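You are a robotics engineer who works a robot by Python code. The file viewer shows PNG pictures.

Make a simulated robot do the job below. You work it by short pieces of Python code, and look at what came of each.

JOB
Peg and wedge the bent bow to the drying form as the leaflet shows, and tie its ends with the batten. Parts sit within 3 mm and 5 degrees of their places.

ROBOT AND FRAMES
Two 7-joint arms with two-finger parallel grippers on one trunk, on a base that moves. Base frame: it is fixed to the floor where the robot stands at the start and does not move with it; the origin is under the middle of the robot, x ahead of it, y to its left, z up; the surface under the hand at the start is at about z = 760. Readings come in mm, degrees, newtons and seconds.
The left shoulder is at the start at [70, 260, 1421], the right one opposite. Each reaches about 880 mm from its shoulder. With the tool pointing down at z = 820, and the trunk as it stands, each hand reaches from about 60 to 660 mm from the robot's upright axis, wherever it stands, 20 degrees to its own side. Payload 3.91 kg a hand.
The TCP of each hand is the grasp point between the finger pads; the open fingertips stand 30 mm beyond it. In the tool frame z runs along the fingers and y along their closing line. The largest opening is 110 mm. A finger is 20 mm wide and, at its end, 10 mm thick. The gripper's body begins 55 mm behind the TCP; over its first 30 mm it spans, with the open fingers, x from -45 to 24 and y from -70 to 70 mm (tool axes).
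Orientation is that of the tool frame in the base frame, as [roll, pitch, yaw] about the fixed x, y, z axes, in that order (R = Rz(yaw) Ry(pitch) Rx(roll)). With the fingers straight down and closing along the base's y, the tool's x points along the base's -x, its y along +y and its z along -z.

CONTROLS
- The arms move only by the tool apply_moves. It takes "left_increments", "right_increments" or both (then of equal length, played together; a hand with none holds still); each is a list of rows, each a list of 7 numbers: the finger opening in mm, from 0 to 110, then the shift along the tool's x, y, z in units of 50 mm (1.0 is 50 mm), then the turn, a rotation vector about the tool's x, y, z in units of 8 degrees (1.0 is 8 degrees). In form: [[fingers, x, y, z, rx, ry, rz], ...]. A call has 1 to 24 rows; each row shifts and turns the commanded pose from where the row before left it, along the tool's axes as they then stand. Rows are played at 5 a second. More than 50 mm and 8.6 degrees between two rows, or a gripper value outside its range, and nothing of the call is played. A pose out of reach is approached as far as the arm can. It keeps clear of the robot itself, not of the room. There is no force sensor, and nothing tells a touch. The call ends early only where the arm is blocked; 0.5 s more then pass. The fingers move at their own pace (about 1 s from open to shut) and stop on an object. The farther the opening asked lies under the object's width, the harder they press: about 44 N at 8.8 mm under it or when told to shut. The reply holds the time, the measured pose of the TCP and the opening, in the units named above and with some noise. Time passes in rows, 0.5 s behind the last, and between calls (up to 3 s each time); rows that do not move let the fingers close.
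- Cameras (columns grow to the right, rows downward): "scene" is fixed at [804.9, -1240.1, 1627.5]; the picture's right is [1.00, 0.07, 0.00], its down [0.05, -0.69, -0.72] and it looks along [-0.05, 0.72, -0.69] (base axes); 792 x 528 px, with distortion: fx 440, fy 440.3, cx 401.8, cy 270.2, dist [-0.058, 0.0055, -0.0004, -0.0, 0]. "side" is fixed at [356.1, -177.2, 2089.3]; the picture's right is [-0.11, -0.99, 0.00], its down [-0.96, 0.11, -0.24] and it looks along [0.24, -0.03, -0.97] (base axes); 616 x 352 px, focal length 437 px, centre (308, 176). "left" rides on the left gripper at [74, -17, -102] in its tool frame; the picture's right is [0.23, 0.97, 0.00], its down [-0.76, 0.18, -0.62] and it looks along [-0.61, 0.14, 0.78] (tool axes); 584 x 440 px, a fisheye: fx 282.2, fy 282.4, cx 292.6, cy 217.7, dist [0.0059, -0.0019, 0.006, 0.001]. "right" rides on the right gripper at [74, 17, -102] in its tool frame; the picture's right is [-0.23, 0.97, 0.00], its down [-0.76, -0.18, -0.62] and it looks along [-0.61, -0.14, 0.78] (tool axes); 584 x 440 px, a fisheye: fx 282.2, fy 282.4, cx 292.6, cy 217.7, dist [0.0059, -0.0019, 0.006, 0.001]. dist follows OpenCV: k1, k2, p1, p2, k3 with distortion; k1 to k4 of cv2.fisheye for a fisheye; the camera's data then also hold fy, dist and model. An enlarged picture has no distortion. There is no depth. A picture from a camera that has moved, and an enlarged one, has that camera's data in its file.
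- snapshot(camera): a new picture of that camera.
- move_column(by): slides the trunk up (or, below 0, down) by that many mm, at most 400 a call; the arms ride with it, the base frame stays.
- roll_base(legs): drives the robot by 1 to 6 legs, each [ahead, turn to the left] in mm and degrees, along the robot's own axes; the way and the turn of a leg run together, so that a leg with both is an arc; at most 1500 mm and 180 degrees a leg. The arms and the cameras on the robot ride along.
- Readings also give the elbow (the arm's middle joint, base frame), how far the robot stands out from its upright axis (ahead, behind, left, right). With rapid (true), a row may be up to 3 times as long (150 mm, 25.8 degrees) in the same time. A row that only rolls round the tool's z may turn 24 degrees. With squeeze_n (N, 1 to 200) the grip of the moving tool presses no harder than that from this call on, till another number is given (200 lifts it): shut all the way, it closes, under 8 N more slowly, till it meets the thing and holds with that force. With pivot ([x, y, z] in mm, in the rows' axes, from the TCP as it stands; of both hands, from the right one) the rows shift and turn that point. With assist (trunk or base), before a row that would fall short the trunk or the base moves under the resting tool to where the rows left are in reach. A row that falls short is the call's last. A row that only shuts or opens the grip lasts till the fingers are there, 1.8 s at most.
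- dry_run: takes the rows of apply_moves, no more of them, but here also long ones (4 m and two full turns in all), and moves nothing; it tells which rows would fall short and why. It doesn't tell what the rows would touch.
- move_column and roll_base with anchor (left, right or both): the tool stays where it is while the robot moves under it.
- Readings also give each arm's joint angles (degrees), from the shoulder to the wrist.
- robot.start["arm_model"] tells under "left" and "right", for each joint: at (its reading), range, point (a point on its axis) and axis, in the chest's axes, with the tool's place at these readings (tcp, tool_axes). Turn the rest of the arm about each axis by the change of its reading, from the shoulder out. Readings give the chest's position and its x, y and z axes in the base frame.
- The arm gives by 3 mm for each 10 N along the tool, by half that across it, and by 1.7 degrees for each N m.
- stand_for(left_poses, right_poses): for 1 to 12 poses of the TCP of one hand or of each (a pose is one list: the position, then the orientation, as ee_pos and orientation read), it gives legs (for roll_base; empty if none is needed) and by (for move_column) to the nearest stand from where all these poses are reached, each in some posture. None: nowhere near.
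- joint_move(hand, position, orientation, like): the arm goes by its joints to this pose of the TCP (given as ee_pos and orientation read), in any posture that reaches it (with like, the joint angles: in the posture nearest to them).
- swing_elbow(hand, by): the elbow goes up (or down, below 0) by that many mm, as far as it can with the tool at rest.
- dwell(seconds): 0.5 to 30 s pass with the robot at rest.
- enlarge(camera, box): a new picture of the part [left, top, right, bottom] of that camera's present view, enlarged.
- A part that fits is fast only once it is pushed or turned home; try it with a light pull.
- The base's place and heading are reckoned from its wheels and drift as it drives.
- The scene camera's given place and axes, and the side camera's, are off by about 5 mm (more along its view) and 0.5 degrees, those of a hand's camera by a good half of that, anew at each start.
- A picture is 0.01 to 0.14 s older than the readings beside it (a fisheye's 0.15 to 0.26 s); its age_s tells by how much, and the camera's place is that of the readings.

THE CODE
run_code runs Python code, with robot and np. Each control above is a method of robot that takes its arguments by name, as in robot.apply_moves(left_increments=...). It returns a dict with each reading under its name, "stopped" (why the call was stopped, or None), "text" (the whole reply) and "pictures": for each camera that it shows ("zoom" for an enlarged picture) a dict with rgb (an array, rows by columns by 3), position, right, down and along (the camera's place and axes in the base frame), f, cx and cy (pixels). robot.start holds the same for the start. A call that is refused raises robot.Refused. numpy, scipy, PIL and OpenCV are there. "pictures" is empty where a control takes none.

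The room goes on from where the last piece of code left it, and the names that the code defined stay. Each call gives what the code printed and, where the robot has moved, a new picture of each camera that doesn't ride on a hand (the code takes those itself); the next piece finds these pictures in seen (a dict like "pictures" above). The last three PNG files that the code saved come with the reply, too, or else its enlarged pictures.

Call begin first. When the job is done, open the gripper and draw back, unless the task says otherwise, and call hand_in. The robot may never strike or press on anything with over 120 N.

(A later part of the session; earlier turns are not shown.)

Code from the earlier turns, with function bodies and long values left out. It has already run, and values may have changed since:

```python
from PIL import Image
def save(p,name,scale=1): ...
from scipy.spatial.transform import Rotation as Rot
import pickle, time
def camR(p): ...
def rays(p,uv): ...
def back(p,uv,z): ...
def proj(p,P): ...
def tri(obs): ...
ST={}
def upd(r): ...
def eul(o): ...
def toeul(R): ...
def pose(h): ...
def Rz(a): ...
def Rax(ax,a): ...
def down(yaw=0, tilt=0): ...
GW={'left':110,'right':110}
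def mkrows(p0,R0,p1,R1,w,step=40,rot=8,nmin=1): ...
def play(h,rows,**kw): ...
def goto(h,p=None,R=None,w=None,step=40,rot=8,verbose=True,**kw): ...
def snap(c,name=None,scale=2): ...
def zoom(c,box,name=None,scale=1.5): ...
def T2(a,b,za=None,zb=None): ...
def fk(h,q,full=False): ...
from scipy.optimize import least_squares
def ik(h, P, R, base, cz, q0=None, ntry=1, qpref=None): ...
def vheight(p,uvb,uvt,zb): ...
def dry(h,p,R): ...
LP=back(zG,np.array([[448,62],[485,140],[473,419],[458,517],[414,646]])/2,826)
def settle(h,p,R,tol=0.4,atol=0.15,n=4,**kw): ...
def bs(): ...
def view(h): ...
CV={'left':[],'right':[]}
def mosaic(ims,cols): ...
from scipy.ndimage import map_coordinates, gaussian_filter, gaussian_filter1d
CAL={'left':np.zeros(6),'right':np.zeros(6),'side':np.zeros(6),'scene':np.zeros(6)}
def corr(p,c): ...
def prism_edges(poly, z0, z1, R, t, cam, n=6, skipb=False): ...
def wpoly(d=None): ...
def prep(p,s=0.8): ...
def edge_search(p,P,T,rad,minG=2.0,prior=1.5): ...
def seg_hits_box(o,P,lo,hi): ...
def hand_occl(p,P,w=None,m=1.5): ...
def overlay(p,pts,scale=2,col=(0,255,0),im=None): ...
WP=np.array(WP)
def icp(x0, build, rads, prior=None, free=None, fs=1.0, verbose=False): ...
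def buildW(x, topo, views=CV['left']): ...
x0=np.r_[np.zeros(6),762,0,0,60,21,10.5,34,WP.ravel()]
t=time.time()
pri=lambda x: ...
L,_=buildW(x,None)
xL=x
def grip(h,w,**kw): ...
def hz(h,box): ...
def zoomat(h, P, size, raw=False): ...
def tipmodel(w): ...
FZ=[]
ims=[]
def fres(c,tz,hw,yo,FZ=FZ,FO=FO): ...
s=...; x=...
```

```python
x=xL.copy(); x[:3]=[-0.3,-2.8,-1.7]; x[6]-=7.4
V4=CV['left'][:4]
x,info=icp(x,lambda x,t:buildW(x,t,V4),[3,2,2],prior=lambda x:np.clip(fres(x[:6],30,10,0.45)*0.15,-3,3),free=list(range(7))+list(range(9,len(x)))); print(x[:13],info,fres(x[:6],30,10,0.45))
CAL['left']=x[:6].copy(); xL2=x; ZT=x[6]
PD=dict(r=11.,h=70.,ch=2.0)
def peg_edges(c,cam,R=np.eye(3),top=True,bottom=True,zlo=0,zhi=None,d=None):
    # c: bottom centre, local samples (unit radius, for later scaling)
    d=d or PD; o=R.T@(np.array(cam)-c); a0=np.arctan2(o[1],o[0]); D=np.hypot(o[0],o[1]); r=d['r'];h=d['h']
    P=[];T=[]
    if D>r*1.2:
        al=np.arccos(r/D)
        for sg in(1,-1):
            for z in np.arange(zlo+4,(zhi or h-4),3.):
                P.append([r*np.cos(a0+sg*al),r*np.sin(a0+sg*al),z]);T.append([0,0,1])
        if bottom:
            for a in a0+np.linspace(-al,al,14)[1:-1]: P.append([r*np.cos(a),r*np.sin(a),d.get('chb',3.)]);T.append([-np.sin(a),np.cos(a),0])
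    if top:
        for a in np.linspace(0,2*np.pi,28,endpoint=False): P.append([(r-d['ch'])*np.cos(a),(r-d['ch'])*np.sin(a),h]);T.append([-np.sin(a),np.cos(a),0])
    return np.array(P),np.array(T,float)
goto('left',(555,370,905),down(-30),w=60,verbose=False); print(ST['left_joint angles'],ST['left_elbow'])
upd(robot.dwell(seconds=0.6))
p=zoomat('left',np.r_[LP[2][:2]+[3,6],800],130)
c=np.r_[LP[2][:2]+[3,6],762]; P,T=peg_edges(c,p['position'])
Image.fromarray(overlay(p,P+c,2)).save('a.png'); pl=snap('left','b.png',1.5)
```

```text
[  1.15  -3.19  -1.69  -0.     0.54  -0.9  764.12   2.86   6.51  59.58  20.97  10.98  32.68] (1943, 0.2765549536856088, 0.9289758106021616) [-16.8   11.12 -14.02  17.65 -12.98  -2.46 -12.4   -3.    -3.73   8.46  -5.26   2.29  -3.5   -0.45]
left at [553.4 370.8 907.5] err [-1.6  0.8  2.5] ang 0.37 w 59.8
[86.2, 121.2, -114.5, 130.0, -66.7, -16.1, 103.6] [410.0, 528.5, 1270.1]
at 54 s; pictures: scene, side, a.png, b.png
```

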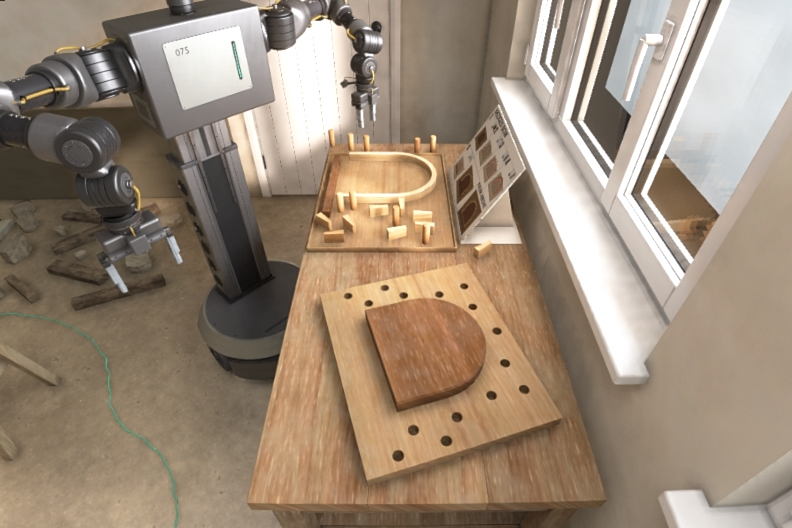

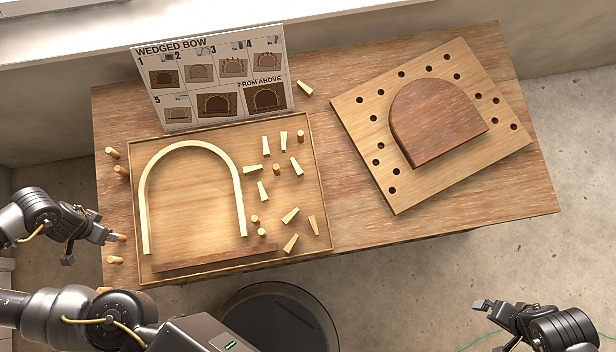

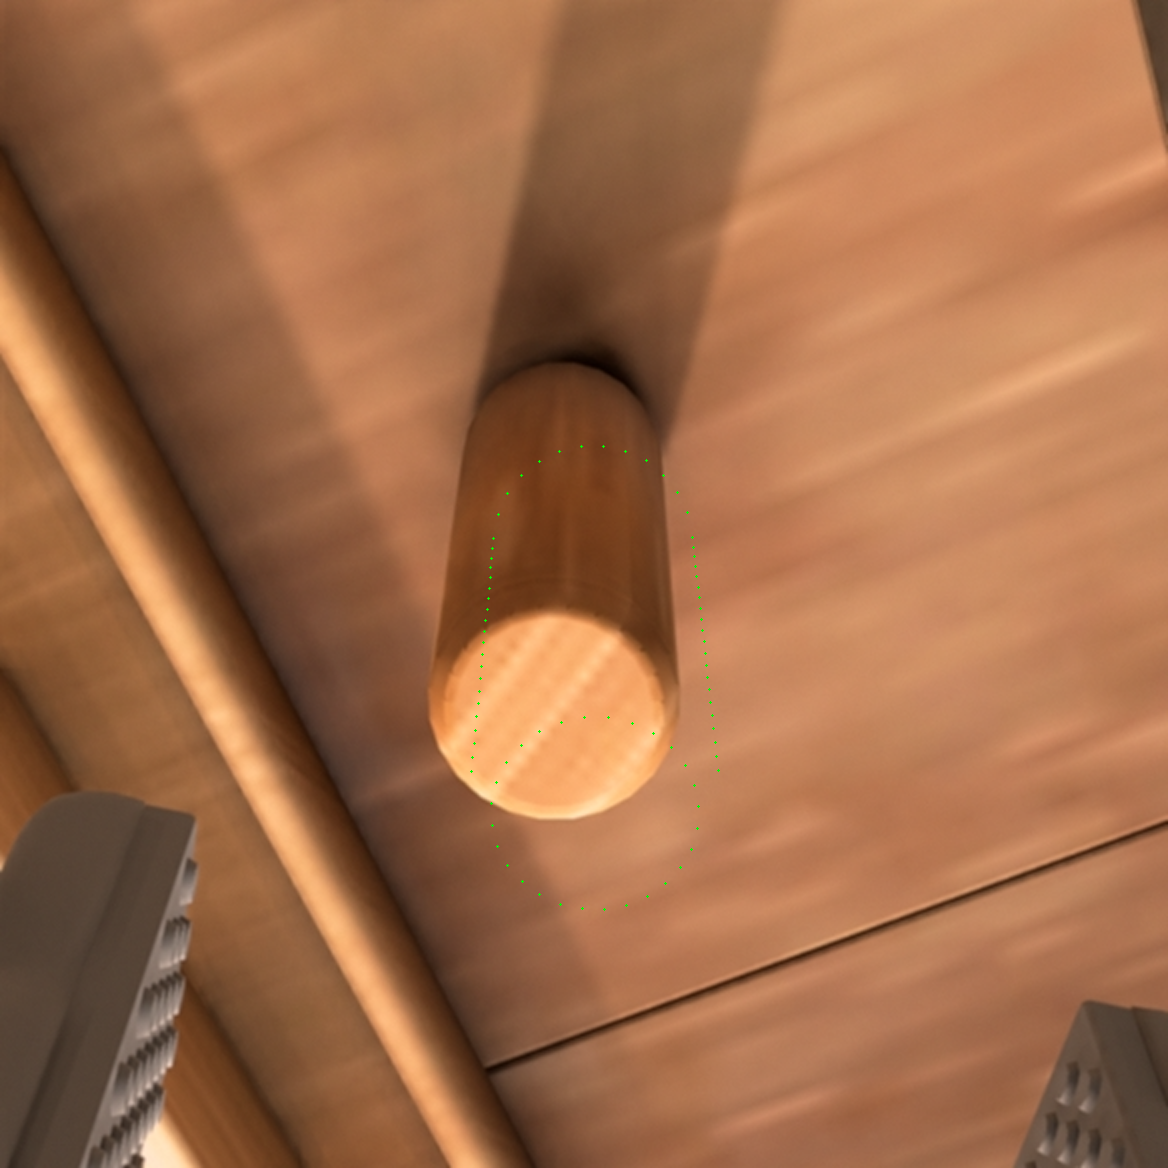

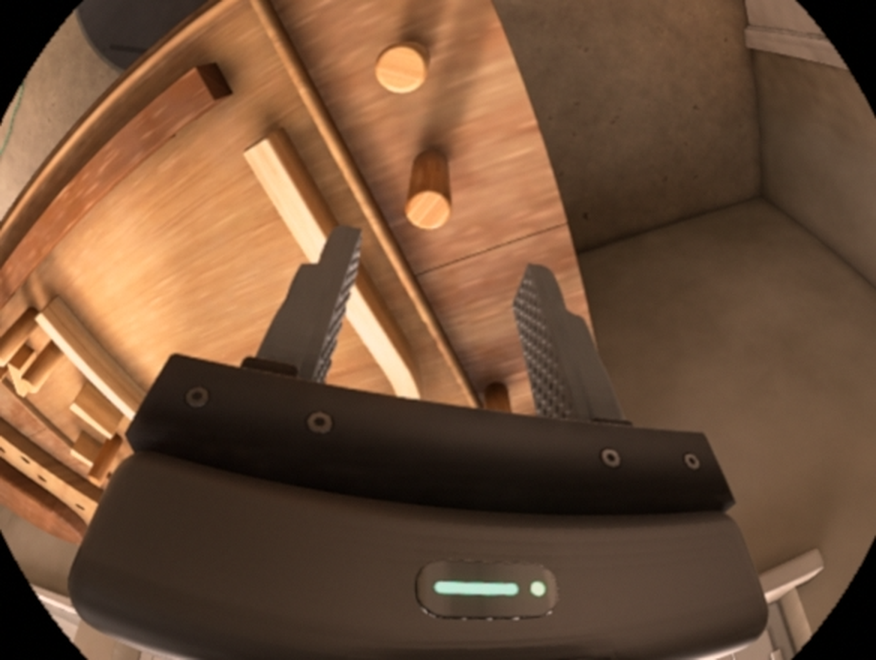

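```python
def grads(p,s):
    key='gr%g'%s
    if key not in p:
        im=p['rgb'].astype(float); im=30*np.log(im+20)*3
        p[key]=(np.stack([gaussian_filter(im[...,i],s,order=(0,1)) for i in range(3)]),np.stack([gaussian_filter(im[...,i],s,order=(1,0)) for i in range(3)]))
    return p[key]
def score(p,P,T,offs,s=2.0,clip=2.5):
    gx,gy=grads(p,s); ok=~hand_occl(p,P); P=P[ok];T=T[ok]
    uv=proj(p,P); t=proj(p,P+T*.5)-uv; t/=np.maximum(np.linalg.norm(t,axis=1,keepdims=True),1e-9)
    U=proj(p,(P[None]+offs[:,None]).reshape(-1,3)); H,W=gx.shape[1:]
    ins=(U[:,0]>=0)&(U[:,0]<W-1)&(U[:,1]>=0)&(U[:,1]<H-1); i=np.clip(U[:,1].round().astype(int),0,H-1); j=np.clip(U[:,0].round().astype(int),0,W-1)
    tx=np.tile(t[:,0],len(offs));ty=np.tile(t[:,1],len(offs))
    gn=np.sqrt(((-gx[:,i,j]*ty+gy[:,i,j]*tx)**2).mean(0)); gt=np.sqrt(((gx[:,i,j]*tx+gy[:,i,j]*ty)**2).mean(0))
    return (np.clip(gn-gt,0,clip)*ins).reshape(len(offs),-1).mean(1)
def grid2(r,st):
    a=np.arange(-r,r+1e-6,st); X,Y=np.meshgrid(a,a); return np.c_[X.ravel(),Y.ravel(),np.zeros(X.size)]
PD=dict(r=11.,h=69.,ch=1.3,chb=3.)
def find_peg(ps,c,r=18,dims=False):
    c=np.array(c,float); offs=grid2(r,0.6); S=0
    for p in ps:
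        P,T=peg_edges(c,p['position']); S=S+score(p,P+c,T,offs)
    c=c+offs[S.argmax()]
    def build(x,topo):
        d=dict(PD,r=x[3],h=x[4],ch=x[5]); L=[]
        for p in ps:
            P,T=peg_edges(x[:3] ,p['position'],d=d,zhi=62); L.append((p,P+x[:3],T))
        return L,1
    x=np.r_[c,PD['r'],PD['h'],PD['ch']]
    x,info=icp(x,build,[8,5,3],free=range(6) if dims else [0,1],fs=1.5)
    return x,info+(float(S.max()/len(ps)),),build(x,None)[0]
def show(Ls,name='a.png',cols=3,scale=1):
    Image.fromarray(mosaic([overlay(p,P[~hand_occl(p,P)],scale) for p,P,T in Ls],min(cols,len(Ls)))).save(name)
x,info,L=find_peg([p],c); print(x,info)
p1=p
goto('left',(x[0],x[1],905),down(-120),verbose=False); upd(robot.dwell(seconds=0.6)); p2=zoomat('left',np.r_[x[:2],800],130)
x2,info,L2=find_peg([p2],x[:3]); print(x2,info)
x3,info,L3=find_peg([p1,p2],x[:3],dims=True); print(x3,info)
show(L3)
```

```text
[549.3  367.49 762.    11.    69.     1.3 ] (74, 0.8783228442750319, 0.7432432432432432, 2.2429597344975085)
[548.88 367.29 762.    11.    69.     1.3 ] (72, 0.7818598531270275, 0.8472222222222222, 2.1132642124149132)
[548.98 367.62 761.47  10.8   69.03   1.51] (158, 0.4229034245912152, 0.8037974683544303, 2.150584970981491)
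at 58 s; pictures: scene, side, a.png
```

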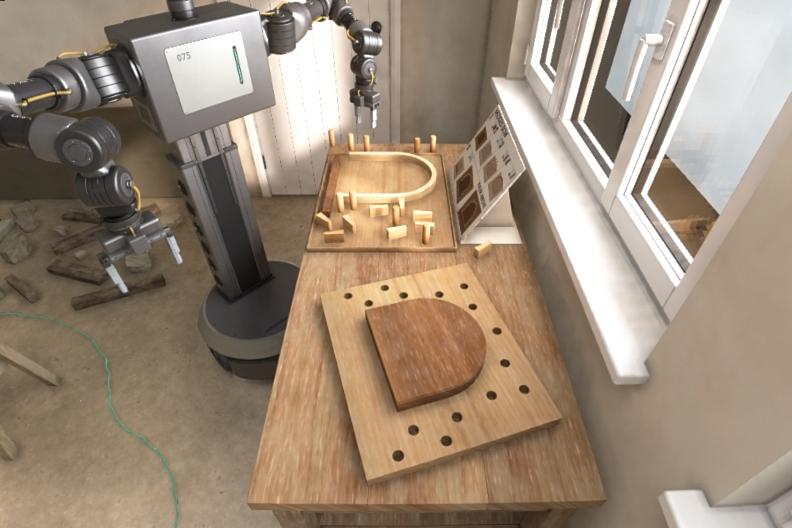

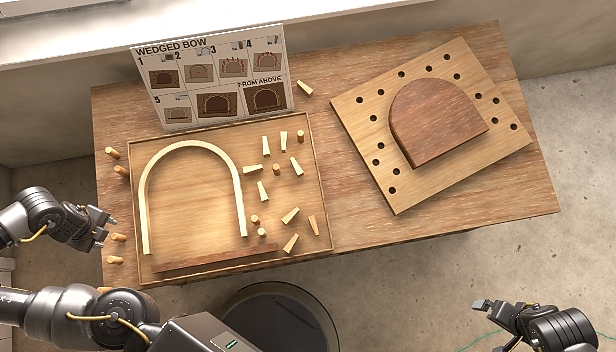

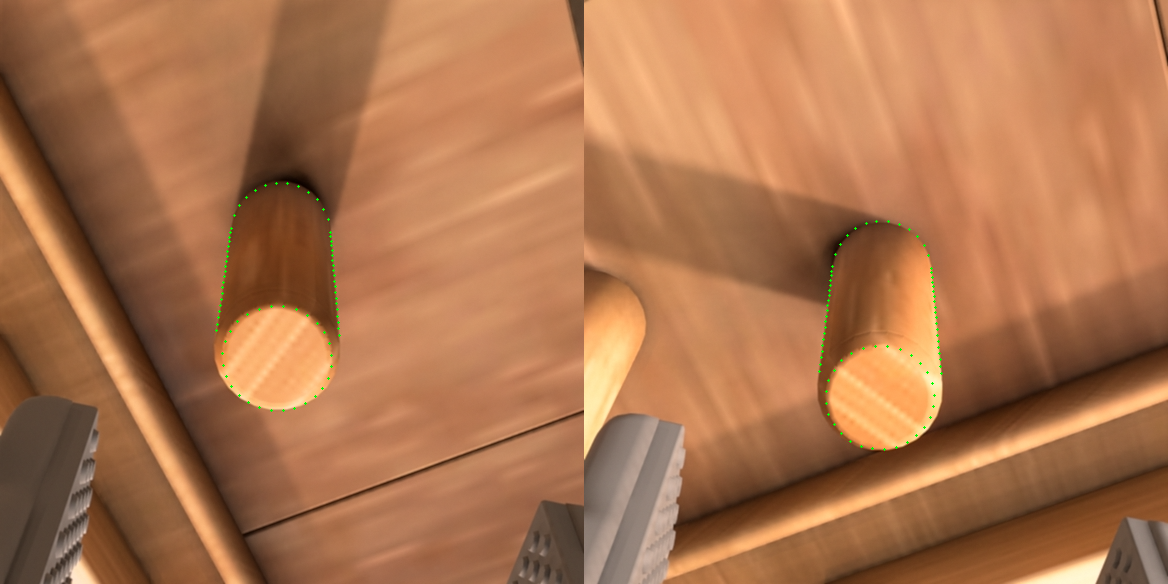

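```python
PD.update(r=10.8,h=69.,ch=1.5); ZTAB=761.5
def pick_peg(h,c,yaw,depth=30,look=True,r=18):
    c=np.array(c,float); R=down(yaw)
    goto(h,(c[0],c[1],c[2]+143),R,w=50,verbose=False); upd(robot.dwell(seconds=0.6))
    p=zoomat(h,c+[0,0,38],130); x,info,L=find_peg([p],c,r=r); print('peg',x[:3],info)
    if info[3]<1.2 or info[1]>1.6: show(L); raise RuntimeError('peg not found well')
    c=x[:3]; top=c[2]+PD['h']
    settle(h,np.r_[c[:2],top+45],R,tol=0.7,atol=0.25,n=3)
    goto(h,np.r_[c[:2],top+30-depth],R,step=15,verbose=False)
    print('at',settle(h,np.r_[c[:2],top+30-depth],R,tol=0.6,atol=0.25,n=3))
    grip(h,26); w=grip(h,13); upd(robot.dwell(seconds=0.5)); w=ST[h+'_gripper_width']; pz=pose(h)[0]; print('w',w)
    if not 17<w<23: raise RuntimeError('bad grip')
    goto(h,pz+[0,0,20],R,step=8,verbose=False); goto(h,pz+[0,0,110],R,step=30,verbose=False)
    return pz[2]-c[2],L
hold,L=pick_peg('left',x3[:3],-100)
upd(robot.dwell(seconds=0.5)); p0,R0=pose('left'); p=zoomat('left',p0+[0,0,-40],130); save(p,'a.png',1)
for s in [(500,-375),(570,-375),(625,-300)]: dry('left',(*s,835),down(-100))
```

```text
peg [547.84 368.19 761.47] (79, 0.1898871957663461, 0.810126582278481, 2.209986303640459)
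at (array([-1.64,  1.31,  0.33]), np.float64(0.4241816863799008))
w 20.5
left hand would fall short: row 2, 3, 4, 5, 6, 7, 8 (row 2: joint 4 at its end (1 is at the shoulder); short by 77.0 mm and 0.0 degrees; another posture of the arm reaches the last pose; with assist the robot looks for a place from which the rows are in reach)
left hand would fall short: row 3, 4, 5, 6, 7, 8 (row 3: joint 1, 2 at its end (1 is at the shoulder); short by 12.0 mm and 0.0 degrees; another posture of the arm reaches the last pose; with assist the robot looks for a place from which the rows are in reach)
every row is in reach
at 71 s; pictures: scene, side, a.png
```

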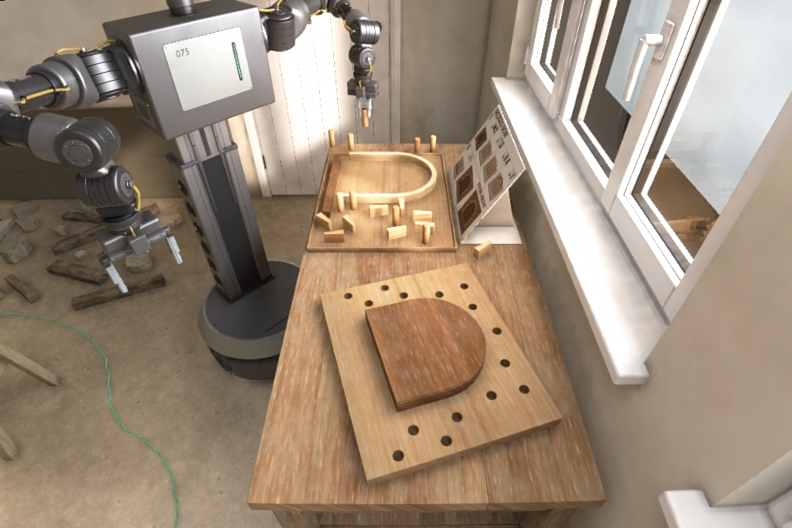

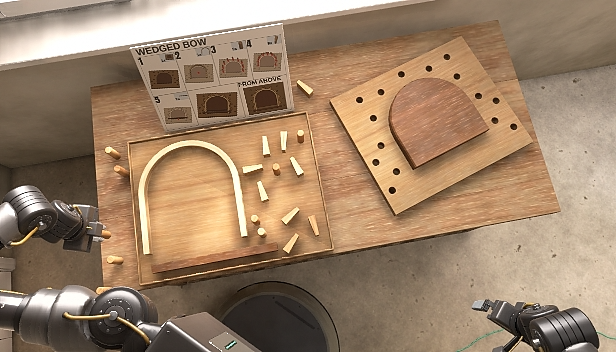

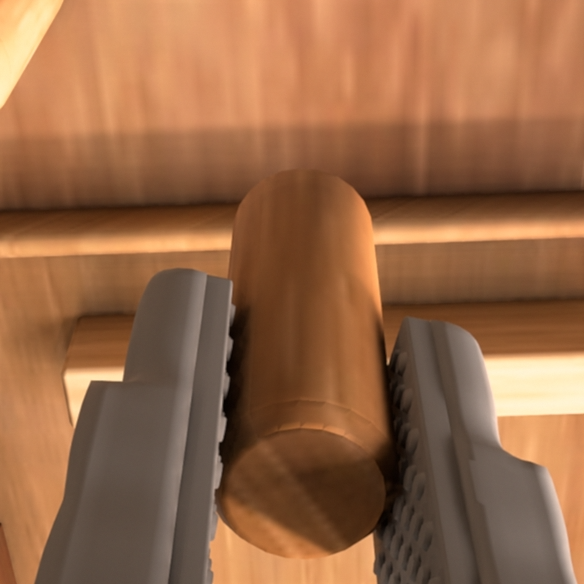

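```python
def stand_peg(h,xy,hold,yaw,via=None,z=None):
    R=down(yaw); z=ZTAB if z is None else z
    if via is not None: goto(h,via,R,verbose=False)
    goto(h,(*xy,z+hold+110),R,verbose=False)
    goto(h,(*xy,z+hold+12),R,step=25,verbose=False)
    print(settle(h,np.r_[xy,z+hold+12],R,tol=1.0,atol=0.4,n=2),ST[h+'_joint angles'])
    p0,R0=pose(h); goto(h,np.r_[p0[:2],z+hold],R0,step=4,verbose=False); upd(robot.dwell(seconds=0.5)); print('down',pose(h)[0][2]-z-hold)
    grip(h,24); grip(h,45)
    p0,R0=pose(h); goto(h,p0+[0,0,50],R0,step=17,verbose=False); goto(h,p0+[0,0,110],R0,verbose=False)
SP=[(570,-372),(502,-372),(630,-303),(563,-303),(496,-303)]
stand_peg('left',SP[0],hold,-100,via=(660,80,940))
```

```text
left at [659.   83.3 938.6] err [-1.   3.3 -1.4] ang 0.63 w 20.5
left at [ 570.7 -375.8  938.6] err [ 0.7  -3.8  -1.63] ang 0.32 w 20.5
left at [ 569.2 -368.9  843.1] err [-0.8   3.1   0.87] ang 0.17 w 20.5
(array([-1.1 , -0.1 , -0.33]), np.float64(0.17315466812086158)) [81.0, -13.7, -119.0, 42.0, -65.1, 13.5, 89.4]
left at [ 571.2 -373.1  832.6] err [ 2.3  -1.    2.37] ang 0.00 w 20.5
down 2.0703734018433124
at 84 s; pictures: scene, side
```

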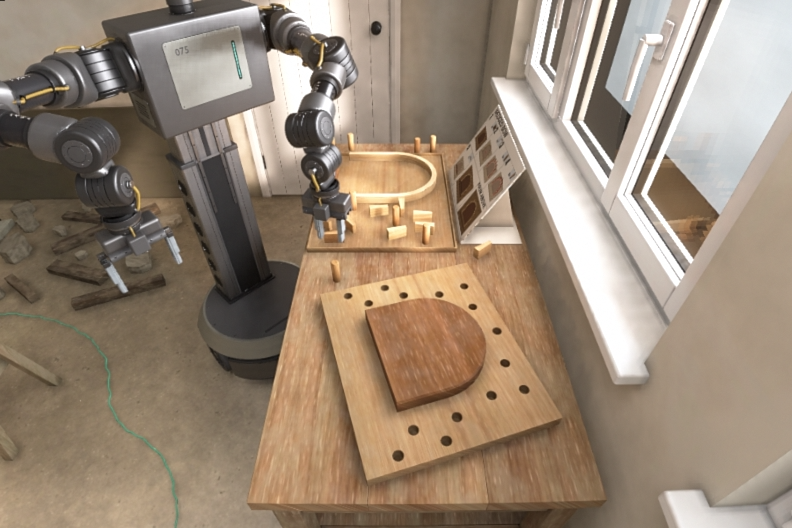

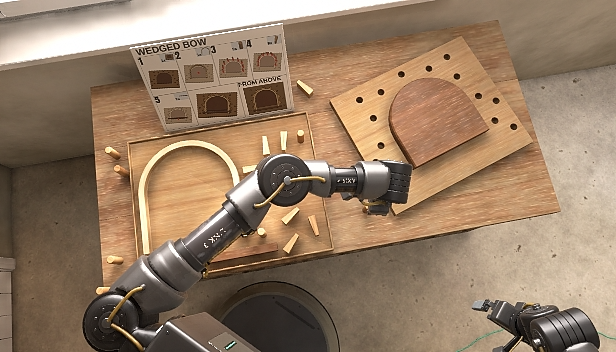

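```python
h='left'; goto(h,(570,-372,905),down(-100),verbose=False); upd(robot.dwell(seconds=1))
p00,R00=pose(h); cmd=np.zeros(3); c=np.array([571,-373,ZTAB])
def rel(h,d,n=1,rv=None,**kw):
    p0,R0=pose(h); rows=[[float(GW[h])]+[float(v) for v in R0.T@np.array(d,float)/50/n]+([0.,0.,0.] if rv is None else [float(v) for v in R0.T@np.array(rv,float)/8/n]) for i in range(n)]
    return play(h,rows,**kw)
for d in [(0,0,0),(0,0,0),(1,0,0),(1,0,0),(1,0,0),(-1,0,0),(-1,0,0),(-1,0,0),(0,1,0),(0,1,0),(0,-2,0),(0,0,-5),(0,0,-5),(0,0,-1),(0,0,1),(0,0,10)]:
    rel(h,d); cmd+=d; upd(robot.dwell(seconds=0.5)); p0,R0=pose(h)
    p=zoomat(h,c+[0,0,38],130); x,info,L=find_peg([p],c,r=5)
    print(d,'read-cmd',p0-p00-cmd,'rot',np.degrees(Rot.from_matrix(R0@R00.T).as_rotvec()),'peg',x[:2],'peg-tcp+cmd',x[:2]-p0[:2]+cmd[:2],'chest',ST['chest position'])
```

```text
(0, 0, 0) read-cmd [-0.2  0.  -0.2] rot [0. 0. 0.] peg [ 571.08 -371.22] peg-tcp+cmd [-0.82  0.48] chest [115.2, -0.7, 1270.0]
(0, 0, 0) read-cmd [-0.1  0.  -0.2] rot [0. 0. 0.] peg [ 571.11 -371.32] peg-tcp+cmd [-0.89  0.38] chest [115.3, -0.8, 1270.0]
(1, 0, 0) read-cmd [-0.9  0.  -1.4] rot [0. 0. 0.] peg [ 571.63 -370.22] peg-tcp+cmd [0.43 1.48] chest [115.2, -0.8, 1270.0]
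(1, 0, 0) read-cmd [-1.7 -0.2 -0.3] rot [0. 0. 0.] peg [ 570.71 -370.57] peg-tcp+cmd [0.31 1.33] chest [115.2, -0.8, 1270.0]
(1, 0, 0) read-cmd [-0.7 -0.4  0.4] rot [0. 0. 0.] peg [ 570.85 -371.13] peg-tcp+cmd [-0.55  0.97] chest [115.2, -0.8, 1270.0]
(-1, 0, 0) read-cmd [-0.7 -0.1  0.4] rot [0. 0. 0.] peg [ 572.1  -369.98] peg-tcp+cmd [0.7  1.82] chest [115.2, -0.8, 1270.0]
(-1, 0, 0) read-cmd [-0.1  0.  -0.3] rot [0. 0. 0.] peg [ 571.11 -370.62] peg-tcp+cmd [-0.89  1.08] chest [115.3, -0.8, 1270.0]
(-1, 0, 0) read-cmd [-1.8 -1.9  1.2] rot [0. 0. 0.] peg [ 571.54 -370.28] peg-tcp+cmd [1.24 3.32] chest [115.3, -0.8, 1270.0]
(0, 1, 0) read-cmd [-1.6 -0.9  0. ] rot [0. 0. 0.] peg [ 571.4  -370.61] peg-tcp+cmd [0.9  1.99] chest [115.2, -0.8, 1270.0]
(0, 1, 0) read-cmd [-1.5  0.1  0.5] rot [0. 0. 0.] peg [ 571.08 -369.79] peg-tcp+cmd [0.48 1.81] chest [115.2, -0.8, 1270.0]
(0, -2, 0) read-cmd [-1.7 -0.4  0. ] rot [0. 0. 0.] peg [ 569.57 -370.98] peg-tcp+cmd [-0.83  1.12] chest [115.2, -0.8, 1270.0]
(0, 0, -5) read-cmd [-1.4  0.2  1. ] rot [0. 0. 0.] peg [ 570.66 -369.83] peg-tcp+cmd [-0.04  1.67] chest [115.3, -0.7, 1270.0]
(0, 0, -5) read-cmd [-2.6  0.7 -0.1] rot [0. 0. 0.] peg [ 571.47 -369.75] peg-tcp+cmd [1.97 1.25] chest [115.2, -0.9, 1270.0]
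(0, 0, -1) read-cmd [-2.5  0.2  0.6] rot [0. 0. 0.] peg [ 571.46 -369.81] peg-tcp+cmd [1.86 1.69] chest [115.2, -0.7, 1270.0]
(0, 0, 1) read-cmd [-1.1 -0.2 -1.2] rot [0. 0. 0.] peg [ 571.75 -370.58] peg-tcp+cmd [0.75 1.32] chest [115.2, -0.8, 1270.0]
(0, 0, 10) read-cmd [-2.   0.9  1.6] rot [0. 0. 0.] peg [ 570.8  -370.32] peg-tcp+cmd [0.7  0.48] chest [115.2, -0.7, 1270.0]
at 102 s; pictures: scene, side, 178_zoom.png, 181_zoom.png, 184_zoom.png
```

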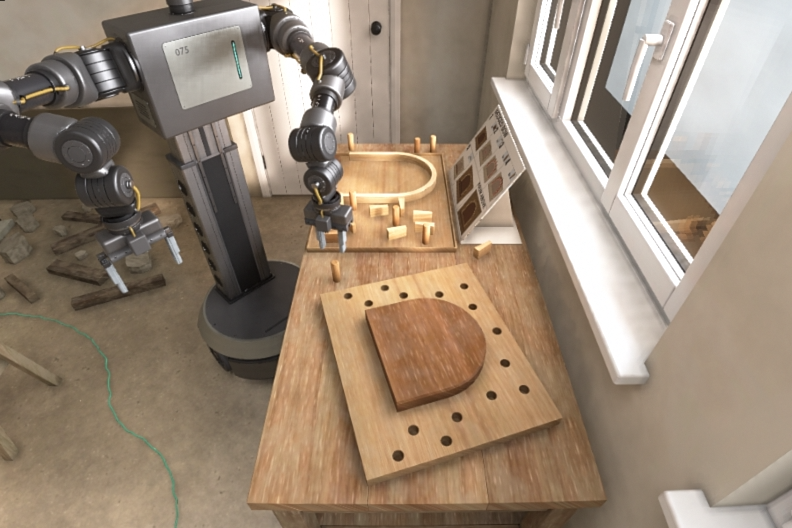

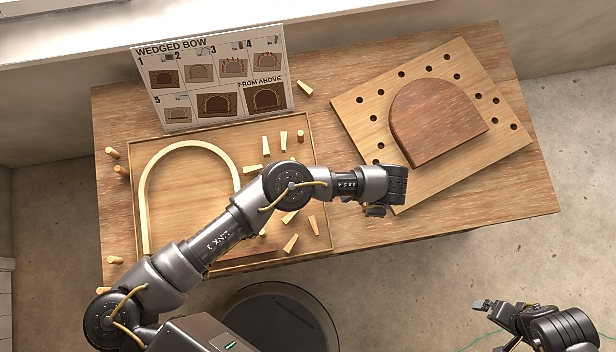

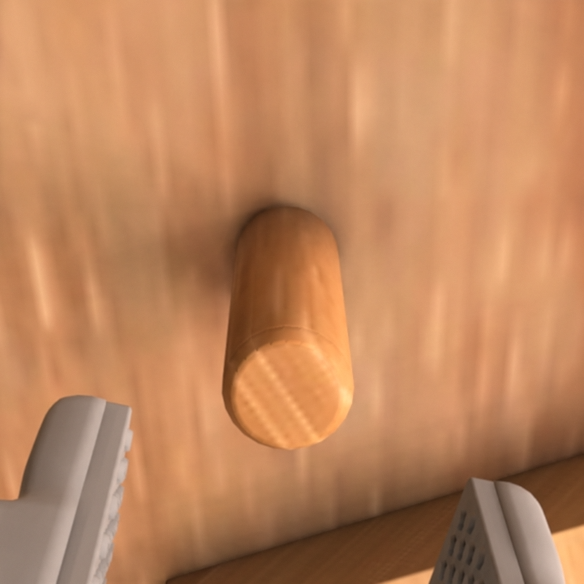

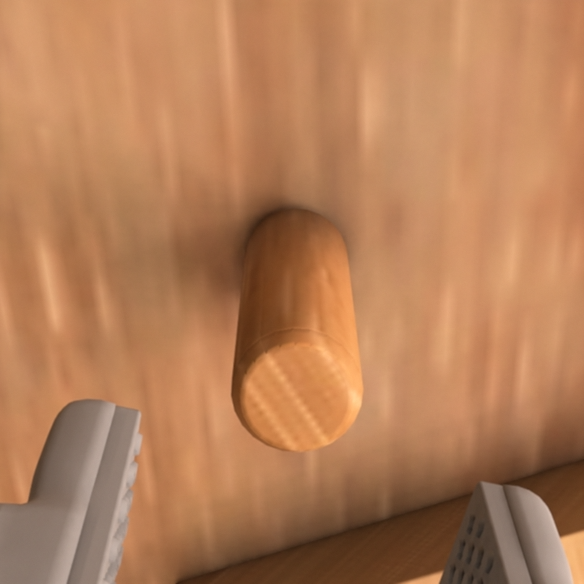

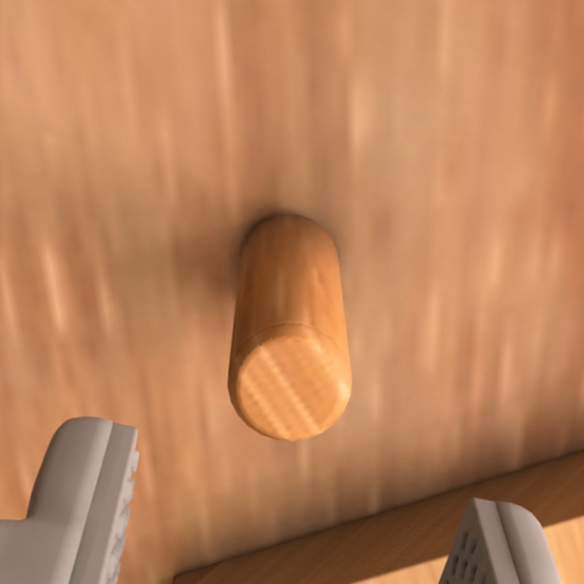

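```python
def blank():
    for n in 'abc': pass
    Image.fromarray(np.zeros((8,8,3),np.uint8)).save('a.png')
p00,R00=pose(h); cmd=np.zeros(3)
def meas():
    upd(robot.dwell(seconds=0.5)); p0,R0=pose(h)
    p=zoomat(h,c+[0,0,38],130); dp=p00+cmd-p0; p['position']=p['position']+dp; p['tcp']=p['tcp']+dp
    x,info,L=find_peg([p],c,r=5); return p0-p00-cmd, c[:2]-x[:2]
print(meas())
for d,n in [((0.1,0,0),1)]*3+[((0.3,0,0),1)]*3+[((-0.6,0,0),1)]*3+[((0,0,-2),20)]*3+[((0,0,-4),10)]*3+[((0,0,9),3)]*2:
    rel(h,d,n); cmd+=d; print(d,n,*meas())
blank()
```

```text
(array([ 0.1, -0.3, -0.2]), array([ 0.16, -2.78]))
(0.1, 0, 0) 1 [ 0.  -0.3 -0.3] [ 0.06 -2.85]
(0.1, 0, 0) 1 [ 0.6 -1.7 -0.9] [ 0.67 -4.07]
(0.1, 0, 0) 1 [ 0.5 -1.7 -0.9] [-0.23 -5.2 ]
(0.3, 0, 0) 1 [ 0.2 -1.7 -0.8] [-0.5  -5.31]
(0.3, 0, 0) 1 [ 1.  -1.4 -2.9] [ 0.61 -2.76]
(0.3, 0, 0) 1 [ 0.7 -1.4 -2.8] [ 0.35 -2.8 ]
(-0.6, 0, 0) 1 [ 1.3 -0.5 -2.3] [ 0.42 -1.37]
(-0.6, 0, 0) 1 [ 1.2 -1.2 -1.3] [ 0.21 -3.89]
(-0.6, 0, 0) 1 [ 1.8 -0.7 -1.7] [ 0.85 -3.2 ]
(0, 0, -2) 20 [ 2.6 -0.2 -2.3] [ 1.97 -1.88]
(0, 0, -2) 20 [ 0.7 -1.8 -2.2] [ 1.17 -3.09]
(0, 0, -2) 20 [ 0.7 -1.1 -1.3] [ 1.35 -3.11]
(0, 0, -4) 10 [ 1.7 -1.1 -1.5] [ 1.12 -2.69]
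(0, 0, -4) 10 [ 1.1 -0.8 -1.4] [ 0.09 -1.81]
(0, 0, -4) 10 [ 0.3 -1.6 -1.7] [ 1.2  -2.93]
(0, 0, 9) 3 [ 1.1 -1.5 -2.4] [-0.29 -2.68]
(0, 0, 9) 3 [ 0.2 -1.2 -1.8] [-1.24 -3.33]
at 136 s; pictures: scene, side, a.png
```

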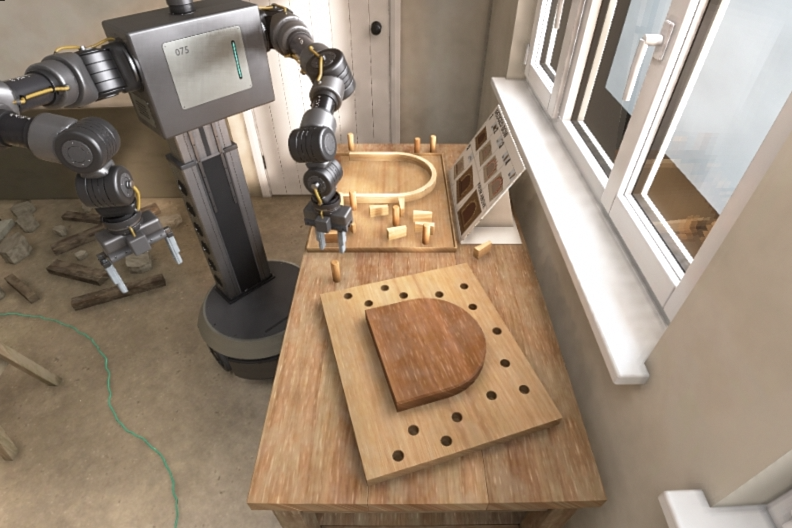

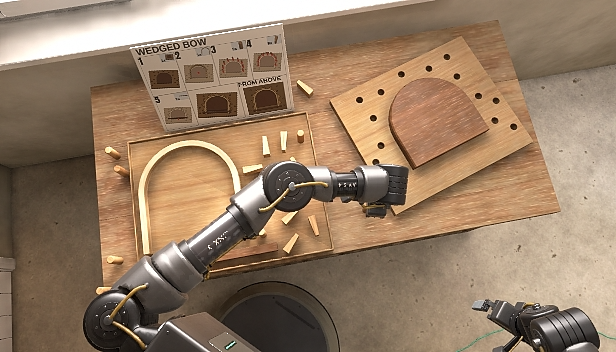

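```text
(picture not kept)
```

```python
p00,R00=pose(h); cmd=np.zeros(3)
def meas():
    upd(robot.dwell(seconds=0.5)); p0,R0=pose(h)
    p=zoomat(h,c+[0,0,38],130,raw=True); pc=p00+cmd+R00@np.array([74,-17,-102.]); dp=p['position']-pc; p['position']=pc; Rc=camR(p)@R00
    x,info,L=find_peg([corr(p,CAL[h])],c,r=5); return 'read',p0-p00-cmd,'pic',dp,'true',c[:2]-x[:2],(Rc[2]*1000).round(1)
print(*meas())
for d,n in [((0.1,0,0),1)]*2+[((0.5,0,0),1)]*4+[((-0.5,0,0),1)]*4+[((0,1,0),1),((0,-1,0),1)]+[((0,0,-5),2)]*3+[((0,0,15),3)]:
    rel(h,d,n); cmd+=d; print(d,n,*meas())
blank()
```

```text
read [-0.1  0.   0. ] pic [ 1.06 -0.67 -0.32] true [-0.28 -3.17] [-605.4  141.6  783.2]
(0.1, 0, 0) 1 read [-0.2  0.   0. ] pic [ 0.96 -0.67 -0.32] true [-0.39 -3.21] [-605.4  141.7  783.2]
(0.1, 0, 0) 1 read [-0.2  0.   0. ] pic [ 0.96 -0.67 -0.32] true [-0.47 -3.17] [-605.4  141.8  783.2]
(0.5, 0, 0) 1 read [ 1.9 -1.4  1.2] pic [-0.14 -0.77  2.18] true [-0.6  -3.13] [-606.7  144.6  781.7]
(0.5, 0, 0) 1 read [ 1.3 -1.4  1.2] pic [-0.74 -0.77  2.08] true [-1.17 -3.23] [-606.8  144.5  781.6]
(0.5, 0, 0) 1 read [-0.   0.   0.3] pic [ 1.16 -0.67  0.88] true [-0.31 -2.76] [-605.6  142.2  783. ]
(0.5, 0, 0) 1 read [-0.5  0.   0.3] pic [ 0.66 -0.67  0.88] true [-0.87 -2.68] [-605.6  142.3  782.9]
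(-0.5, 0, 0) 1 read [-0.   0.   0.3] pic [ 1.16 -0.67  0.88] true [-0.38 -2.73] [-605.6  142.2  783. ]
(-0.5, 0, 0) 1 read [-0.1  0.5  0.1] pic [-1.54 -0.27  0.38] true [-0.73 -1.82] [-607.2  142.5  781.7]
(-0.5, 0, 0) 1 read [ 0.3  0.2 -0.2] pic [-1.14 -0.57  0.18] true [-0.32 -2.08] [-607.2  142.5  781.7]
(-0.5, 0, 0) 1 read [-0.8 -0.6 -0.7] pic [-2.24 -0.27  0.68] true [-1.16 -2.44] [-606.7  144.1  781.8]
(0, 1, 0) 1 read [-0.2  0.1 -0.1] pic [ 0.06 -0.47  0.18] true [-1.02 -1.89] [-607.4  142.9  781.4]
(0, -1, 0) 1 read [-0.   0.3 -0.8] pic [ 0.26  0.03 -0.22] true [-0.99 -1.21] [-607.3  142.8  781.5]
(0, 0, -5) 2 read [-0.7  0.2 -1. ] pic [-1.54  0.13 -0.92] true [-0.83 -2.22] [-606.1  141.7  782.7]
(0, 0, -5) 2 read [ 1.2 -1.   0.1] pic [ 0.66 -0.37  0.88] true [-0.5  -2.13] [-606.6  145.   781.7]
(0, 0, -5) 2 read [-0.4 -0.3 -1.2] pic [-1.14  0.63 -1.22] true [-1.07 -2.21] [-608.   142.5  781.1]
(0, 0, 15) 3 read [ 0.7  0.  -1. ] pic [-0.74  0.53  0.98] true [-0.93 -2.23] [-607.1  143.2  781.6]
at 153 s; pictures: scene, side, a.png
```

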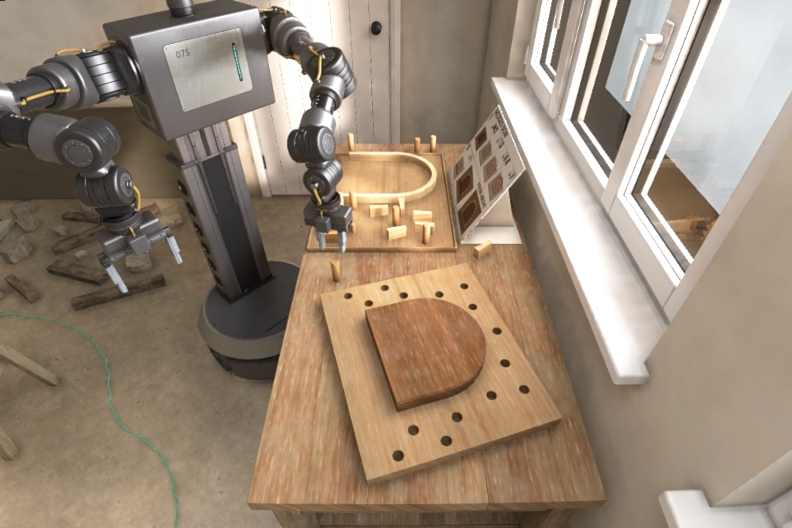

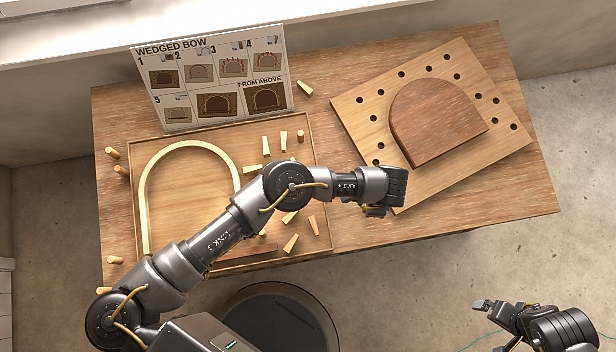

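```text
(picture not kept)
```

```python
def nominal(h):
    sg=-1 if h=='left' else 1; az=np.radians(13.1); tl=np.radians(38.55)
    al=np.array([-np.sin(tl)*np.cos(az),-sg*np.sin(tl)*np.sin(az),np.cos(tl)]); ri=np.array([-sg*np.sin(az),np.cos(az),0]); dn=np.cross(al,ri)
    return np.array([74,17.2*sg,-102.]),np.array([ri,dn,al])
CM={}
def reset(h):
    p,R=pose(h); CM[h]=dict(p=p,R=R,vp=1.0,vr=0.3**2,last=p.copy(),lastpic=None); fuse(h)
def fuse(h,pic=None):
    m=CM[h]; p,R=pose(h)
    def up(pp):
        K=m['vp']/(m['vp']+0.5); m['p']=m['p']+K*(pp-m['p']); m['vp']*=1-K
    if np.linalg.norm(p-m['last'])>0.35: up(p); m['last']=p.copy()
    pic=pic or snap(h); t,M=nominal(h); Rt=camR(pic).T@M
    if m['lastpic'] is None or np.linalg.norm(pic['position']-m['lastpic'])>0.35:
        m['lastpic']=np.array(pic['position']); K=m['vr']/(m['vr']+0.1**2)
        m['R']=Rot.from_rotvec(K*Rot.from_matrix(Rt@m['R'].T).as_rotvec()).as_matrix()@m['R']; m['vr']*=1-K
        up(pic['position']-m['R']@t)
def bel(h): return CM[h]['p'].copy(),CM[h]['R'].copy()
def go(h,p=None,R=None,w=None,step=40,rot=8,fu=True,tail=2,check=True,**kw):
    m=CM[h]; p0,R0=bel(h); p=p0 if p is None else np.array(p,float); R=R0 if R is None else R
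    if w is not None: GW[h]=w
    rows=mkrows(p0,R0,p,R,GW[h],step,rot)+[[float(GW[h]),0,0,0,0,0,0]]*tail
    if check and (np.linalg.norm(p-p0)>60 or len(rows)>4+tail):
        t=robot.dry_run(**{h+'_increments':mkrows(p0,R0,p,R,GW[h],max(step,45),max(rot,11))[:24]})['text']
        if 'every row is in reach' not in t: raise RuntimeError(t)
    for i in range(0,len(rows),24):
        r=upd(robot.apply_moves(**{h+'_increments':rows[i:i+24]},**kw))
        if r.get('stopped') or 'out of reach' in r['text']:
            print(r['text']); upd(robot.dwell(seconds=0.5)); reset(h); raise RuntimeError('move fell short')
    d=np.linalg.norm(p-p0); a=np.degrees(np.linalg.norm(Rot.from_matrix(R0.T@R).as_rotvec()))
    m['p']=p.copy(); m['R']=R.copy(); m['vp']+=0.01+(d*np.radians(np.sqrt(m['vr'])))**2+(0.002*d)**2; m['vr']+=(0.0001*d)**2+(0.001*a)**2+1e-5
    dev=pose(h)[0]-p
    if fu:
        if np.linalg.norm(dev)>4: print('!! deviation',dev)
        fuse(h)
    return dev
def fixcam(h,p):
    p=dict(p); p0,R0=bel(h); t,M=nominal(h); p['position']=p0+R0@t; p['right'],p['down'],p['along']=M@R0.T
    p['tcp'],p['Rt'],p['w'],p['hand']=p0,R0,ST[h+'_gripper_width'],h; return p
def zoomat(h,P,size,raw=False):
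    c=fixcam(h,{'f':282.2,'fy':282.4,'cx':292.6,'cy':217.7,'model':'fisheye','dist':[0.0059,-0.0019,0.006,0.001]})
    u=proj(c,P)[0]; s=size/2; u=np.clip(u,[s,s],[584-s,440-s])
    p=fixcam(h,zoom(h,[round(u[0]-s),round(u[1]-s),round(u[0]+s),round(u[1]+s)]))
    return p if raw else corr(p,CAL[h])
def wide(h,raw=False):
    p=fixcam(h,snap(h)); return p if raw else corr(p,CAL[h])
def pick_peg(h,c,yaw,depth=30,r=18,via=None):
    c=np.array(c,float); R=down(yaw)
    if via is not None: go(h,via,R,w=50)
    go(h,(c[0],c[1],c[2]+175),R,w=50); go(h,(c[0],c[1],c[2]+143),R)
    p=zoomat(h,c+[0,0,38],140); x,info,L=find_peg([p],c,r=r)
    if info[3]<1.2 or info[1]>1.6: print(x,info); show(L); raise RuntimeError('peg not found well')
    c=x[:3]; top=c[2]+PD['h']
    go(h,np.r_[c[:2],top+45],R,step=15)
    p=zoomat(h,c+[0,0,38],140); x,info,L=find_peg([p],c,r=3); print('peg',c,x[:3],info)
    if info[1]<1.6 and np.linalg.norm(x[:2]-c[:2])<3: c=x[:3]
    go(h,np.r_[c[:2],top+30-depth],R,step=15,fu=False)
    grip(h,27); grip(h,13); upd(robot.dwell(seconds=0.5)); w=ST[h+'_gripper_width']; pz=bel(h)[0]; print('w',w)
    if not 17<w<23: raise RuntimeError('bad grip')
    go(h,pz+[0,0,16],R,step=8,fu=False,tail=0); go(h,pz+[0,0,110],R,step=30)
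    return pz[2]-c[2],L
def stand_peg(h,xy,hold,yaw,via=None,z=None):
    R=down(yaw); z=ZTAB if z is None else z
    if via is not None: go(h,via,R)
    go(h,(*xy,z+hold+110),R); go(h,(*xy,z+hold+40),R,step=25); go(h,(*xy,z+hold+10),R,step=15)
    print('down',go(h,(*xy,z+hold-0.2),R,step=3,fu=False))
    grip(h,24); grip(h,45)
    go(h,(*xy,z+hold+48),R,step=16,fu=False,tail=0); go(h,(*xy,z+hold+110),R)
reset('left'); reset('right')
go('left',(570,-372,940))
off=np.array([-6.2,5.5])
hold,L=pick_peg('left',np.r_[LP[3][:2]+off,ZTAB],-100,via=(660,150,940)); show(L)
stand_peg('left',SP[1],hold,-100,via=(660,150,940))
```

```text
peg [483.46 379.42 761.5 ] [483.98 378.64 761.5 ] (80, 0.2986853154305422, 0.8625, 2.248538917037585)
w 20.7
down [0.4 0.2 0.7]
at 182 s; pictures: scene, side, a.png
```

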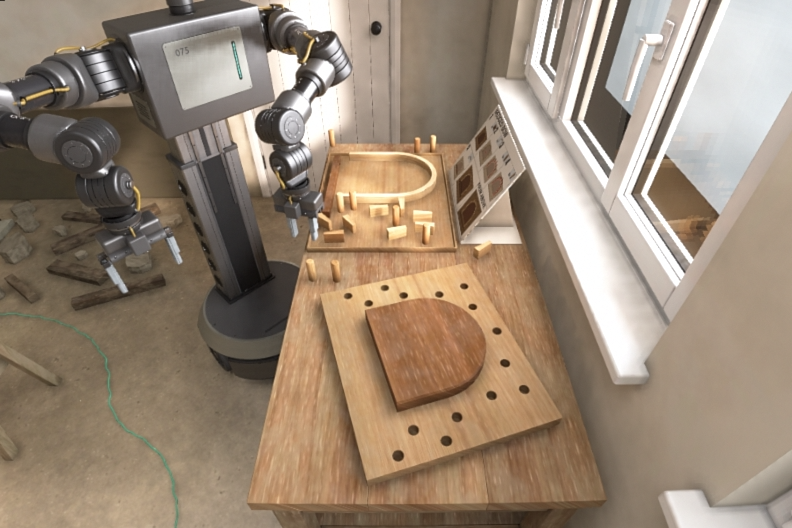

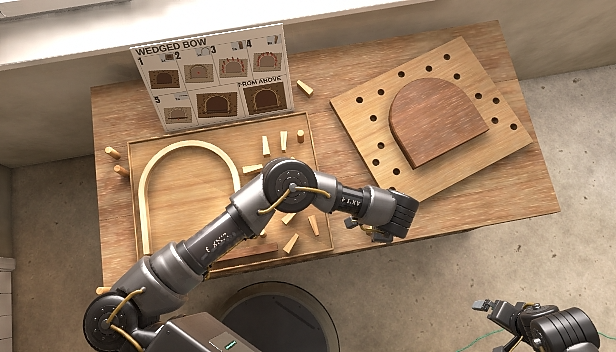

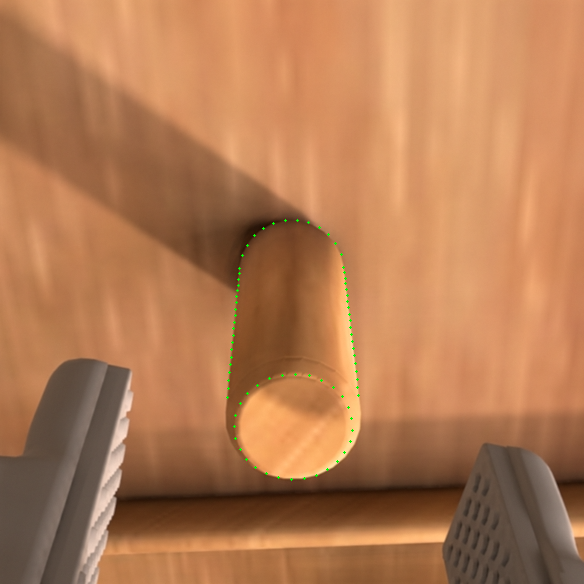

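```python
hold,L1=pick_peg('left',np.r_[LP[1][:2]+off,ZTAB],-100,via=(660,100,940))
stand_peg('left',SP[2],hold,-100)
hold,L2=pick_peg('left',np.r_[LP[0][:2]+off,ZTAB],-100,via=(660,100,940))
stand_peg('left',SP[3],hold,-100,via=(660,100,940))
show(L1+L2)
```

```text
peg [751.76 362.92 761.5 ] [750.9  362.33 761.5 ] (80, 0.36398797903834923, 0.8125, 1.9568959099690932)
w 20.9
down [-2.4  0.4  1.5]
peg [812.28 389.83 761.5 ] [812.49 390.32 761.5 ] (77, 0.608674503599143, 0.8051948051948052, 2.0237205794780313)
w 20.6
!! deviation [3.2 3.3 0.2]
down [-0.6  0.6 -0.5]
at 233 s; pictures: scene, side, a.png
```

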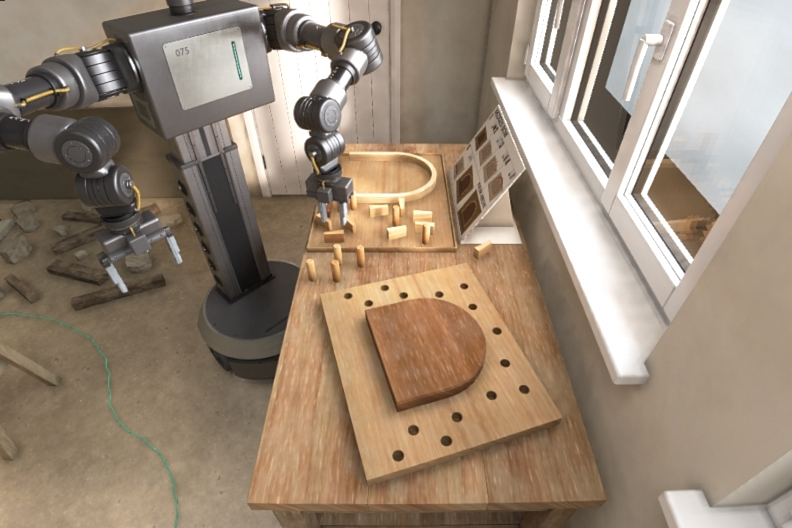

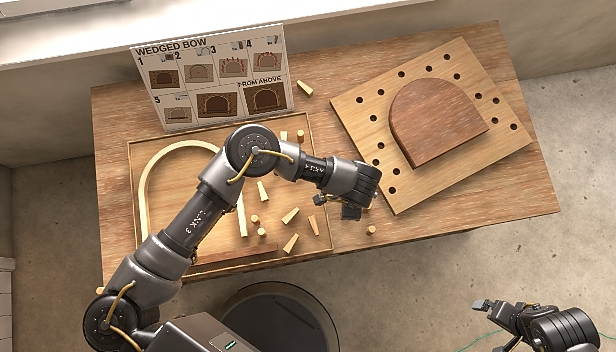

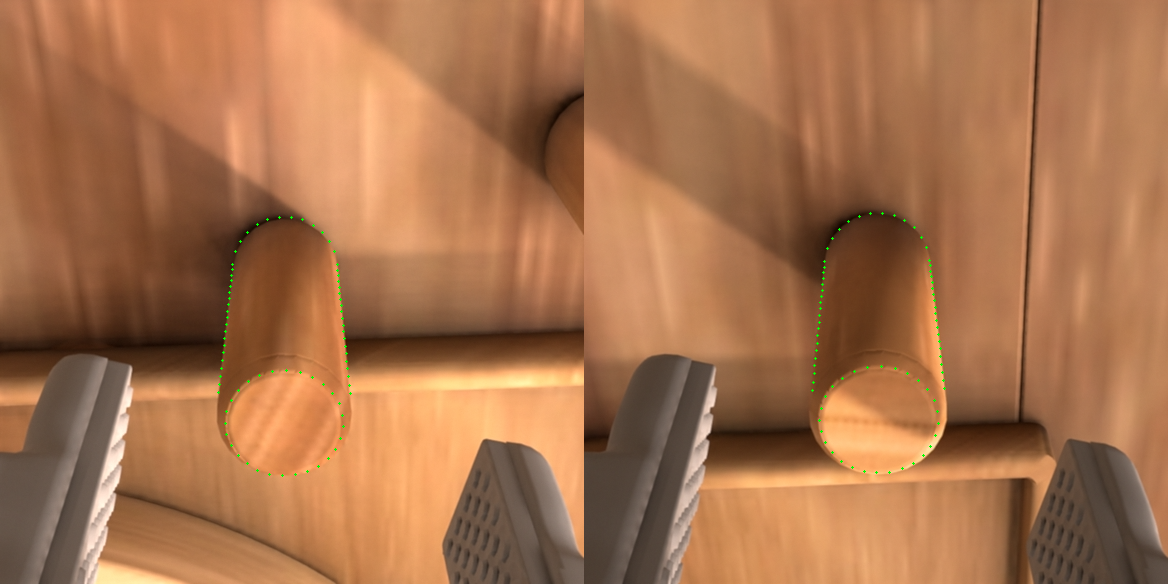

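```python
go('left',(660,150,940))
hold,L1=pick_peg('left',np.r_[LP[4][:2]+[-5,5],ZTAB],-100,via=(580,420,940))
go('left',(580,420,940))
stand_peg('left',SP[4],hold,-100,via=(660,150,940))
show(L1)
```

```text
peg [401.08 406.7  761.5 ] [400.22 405.01 761.5 ] (76, 0.5939919866243407, 0.7105263157894737, 2.106031019000836)
w 20.7
down [-0.4  1.1  0.5]
at 264 s; pictures: scene, side, a.png
```

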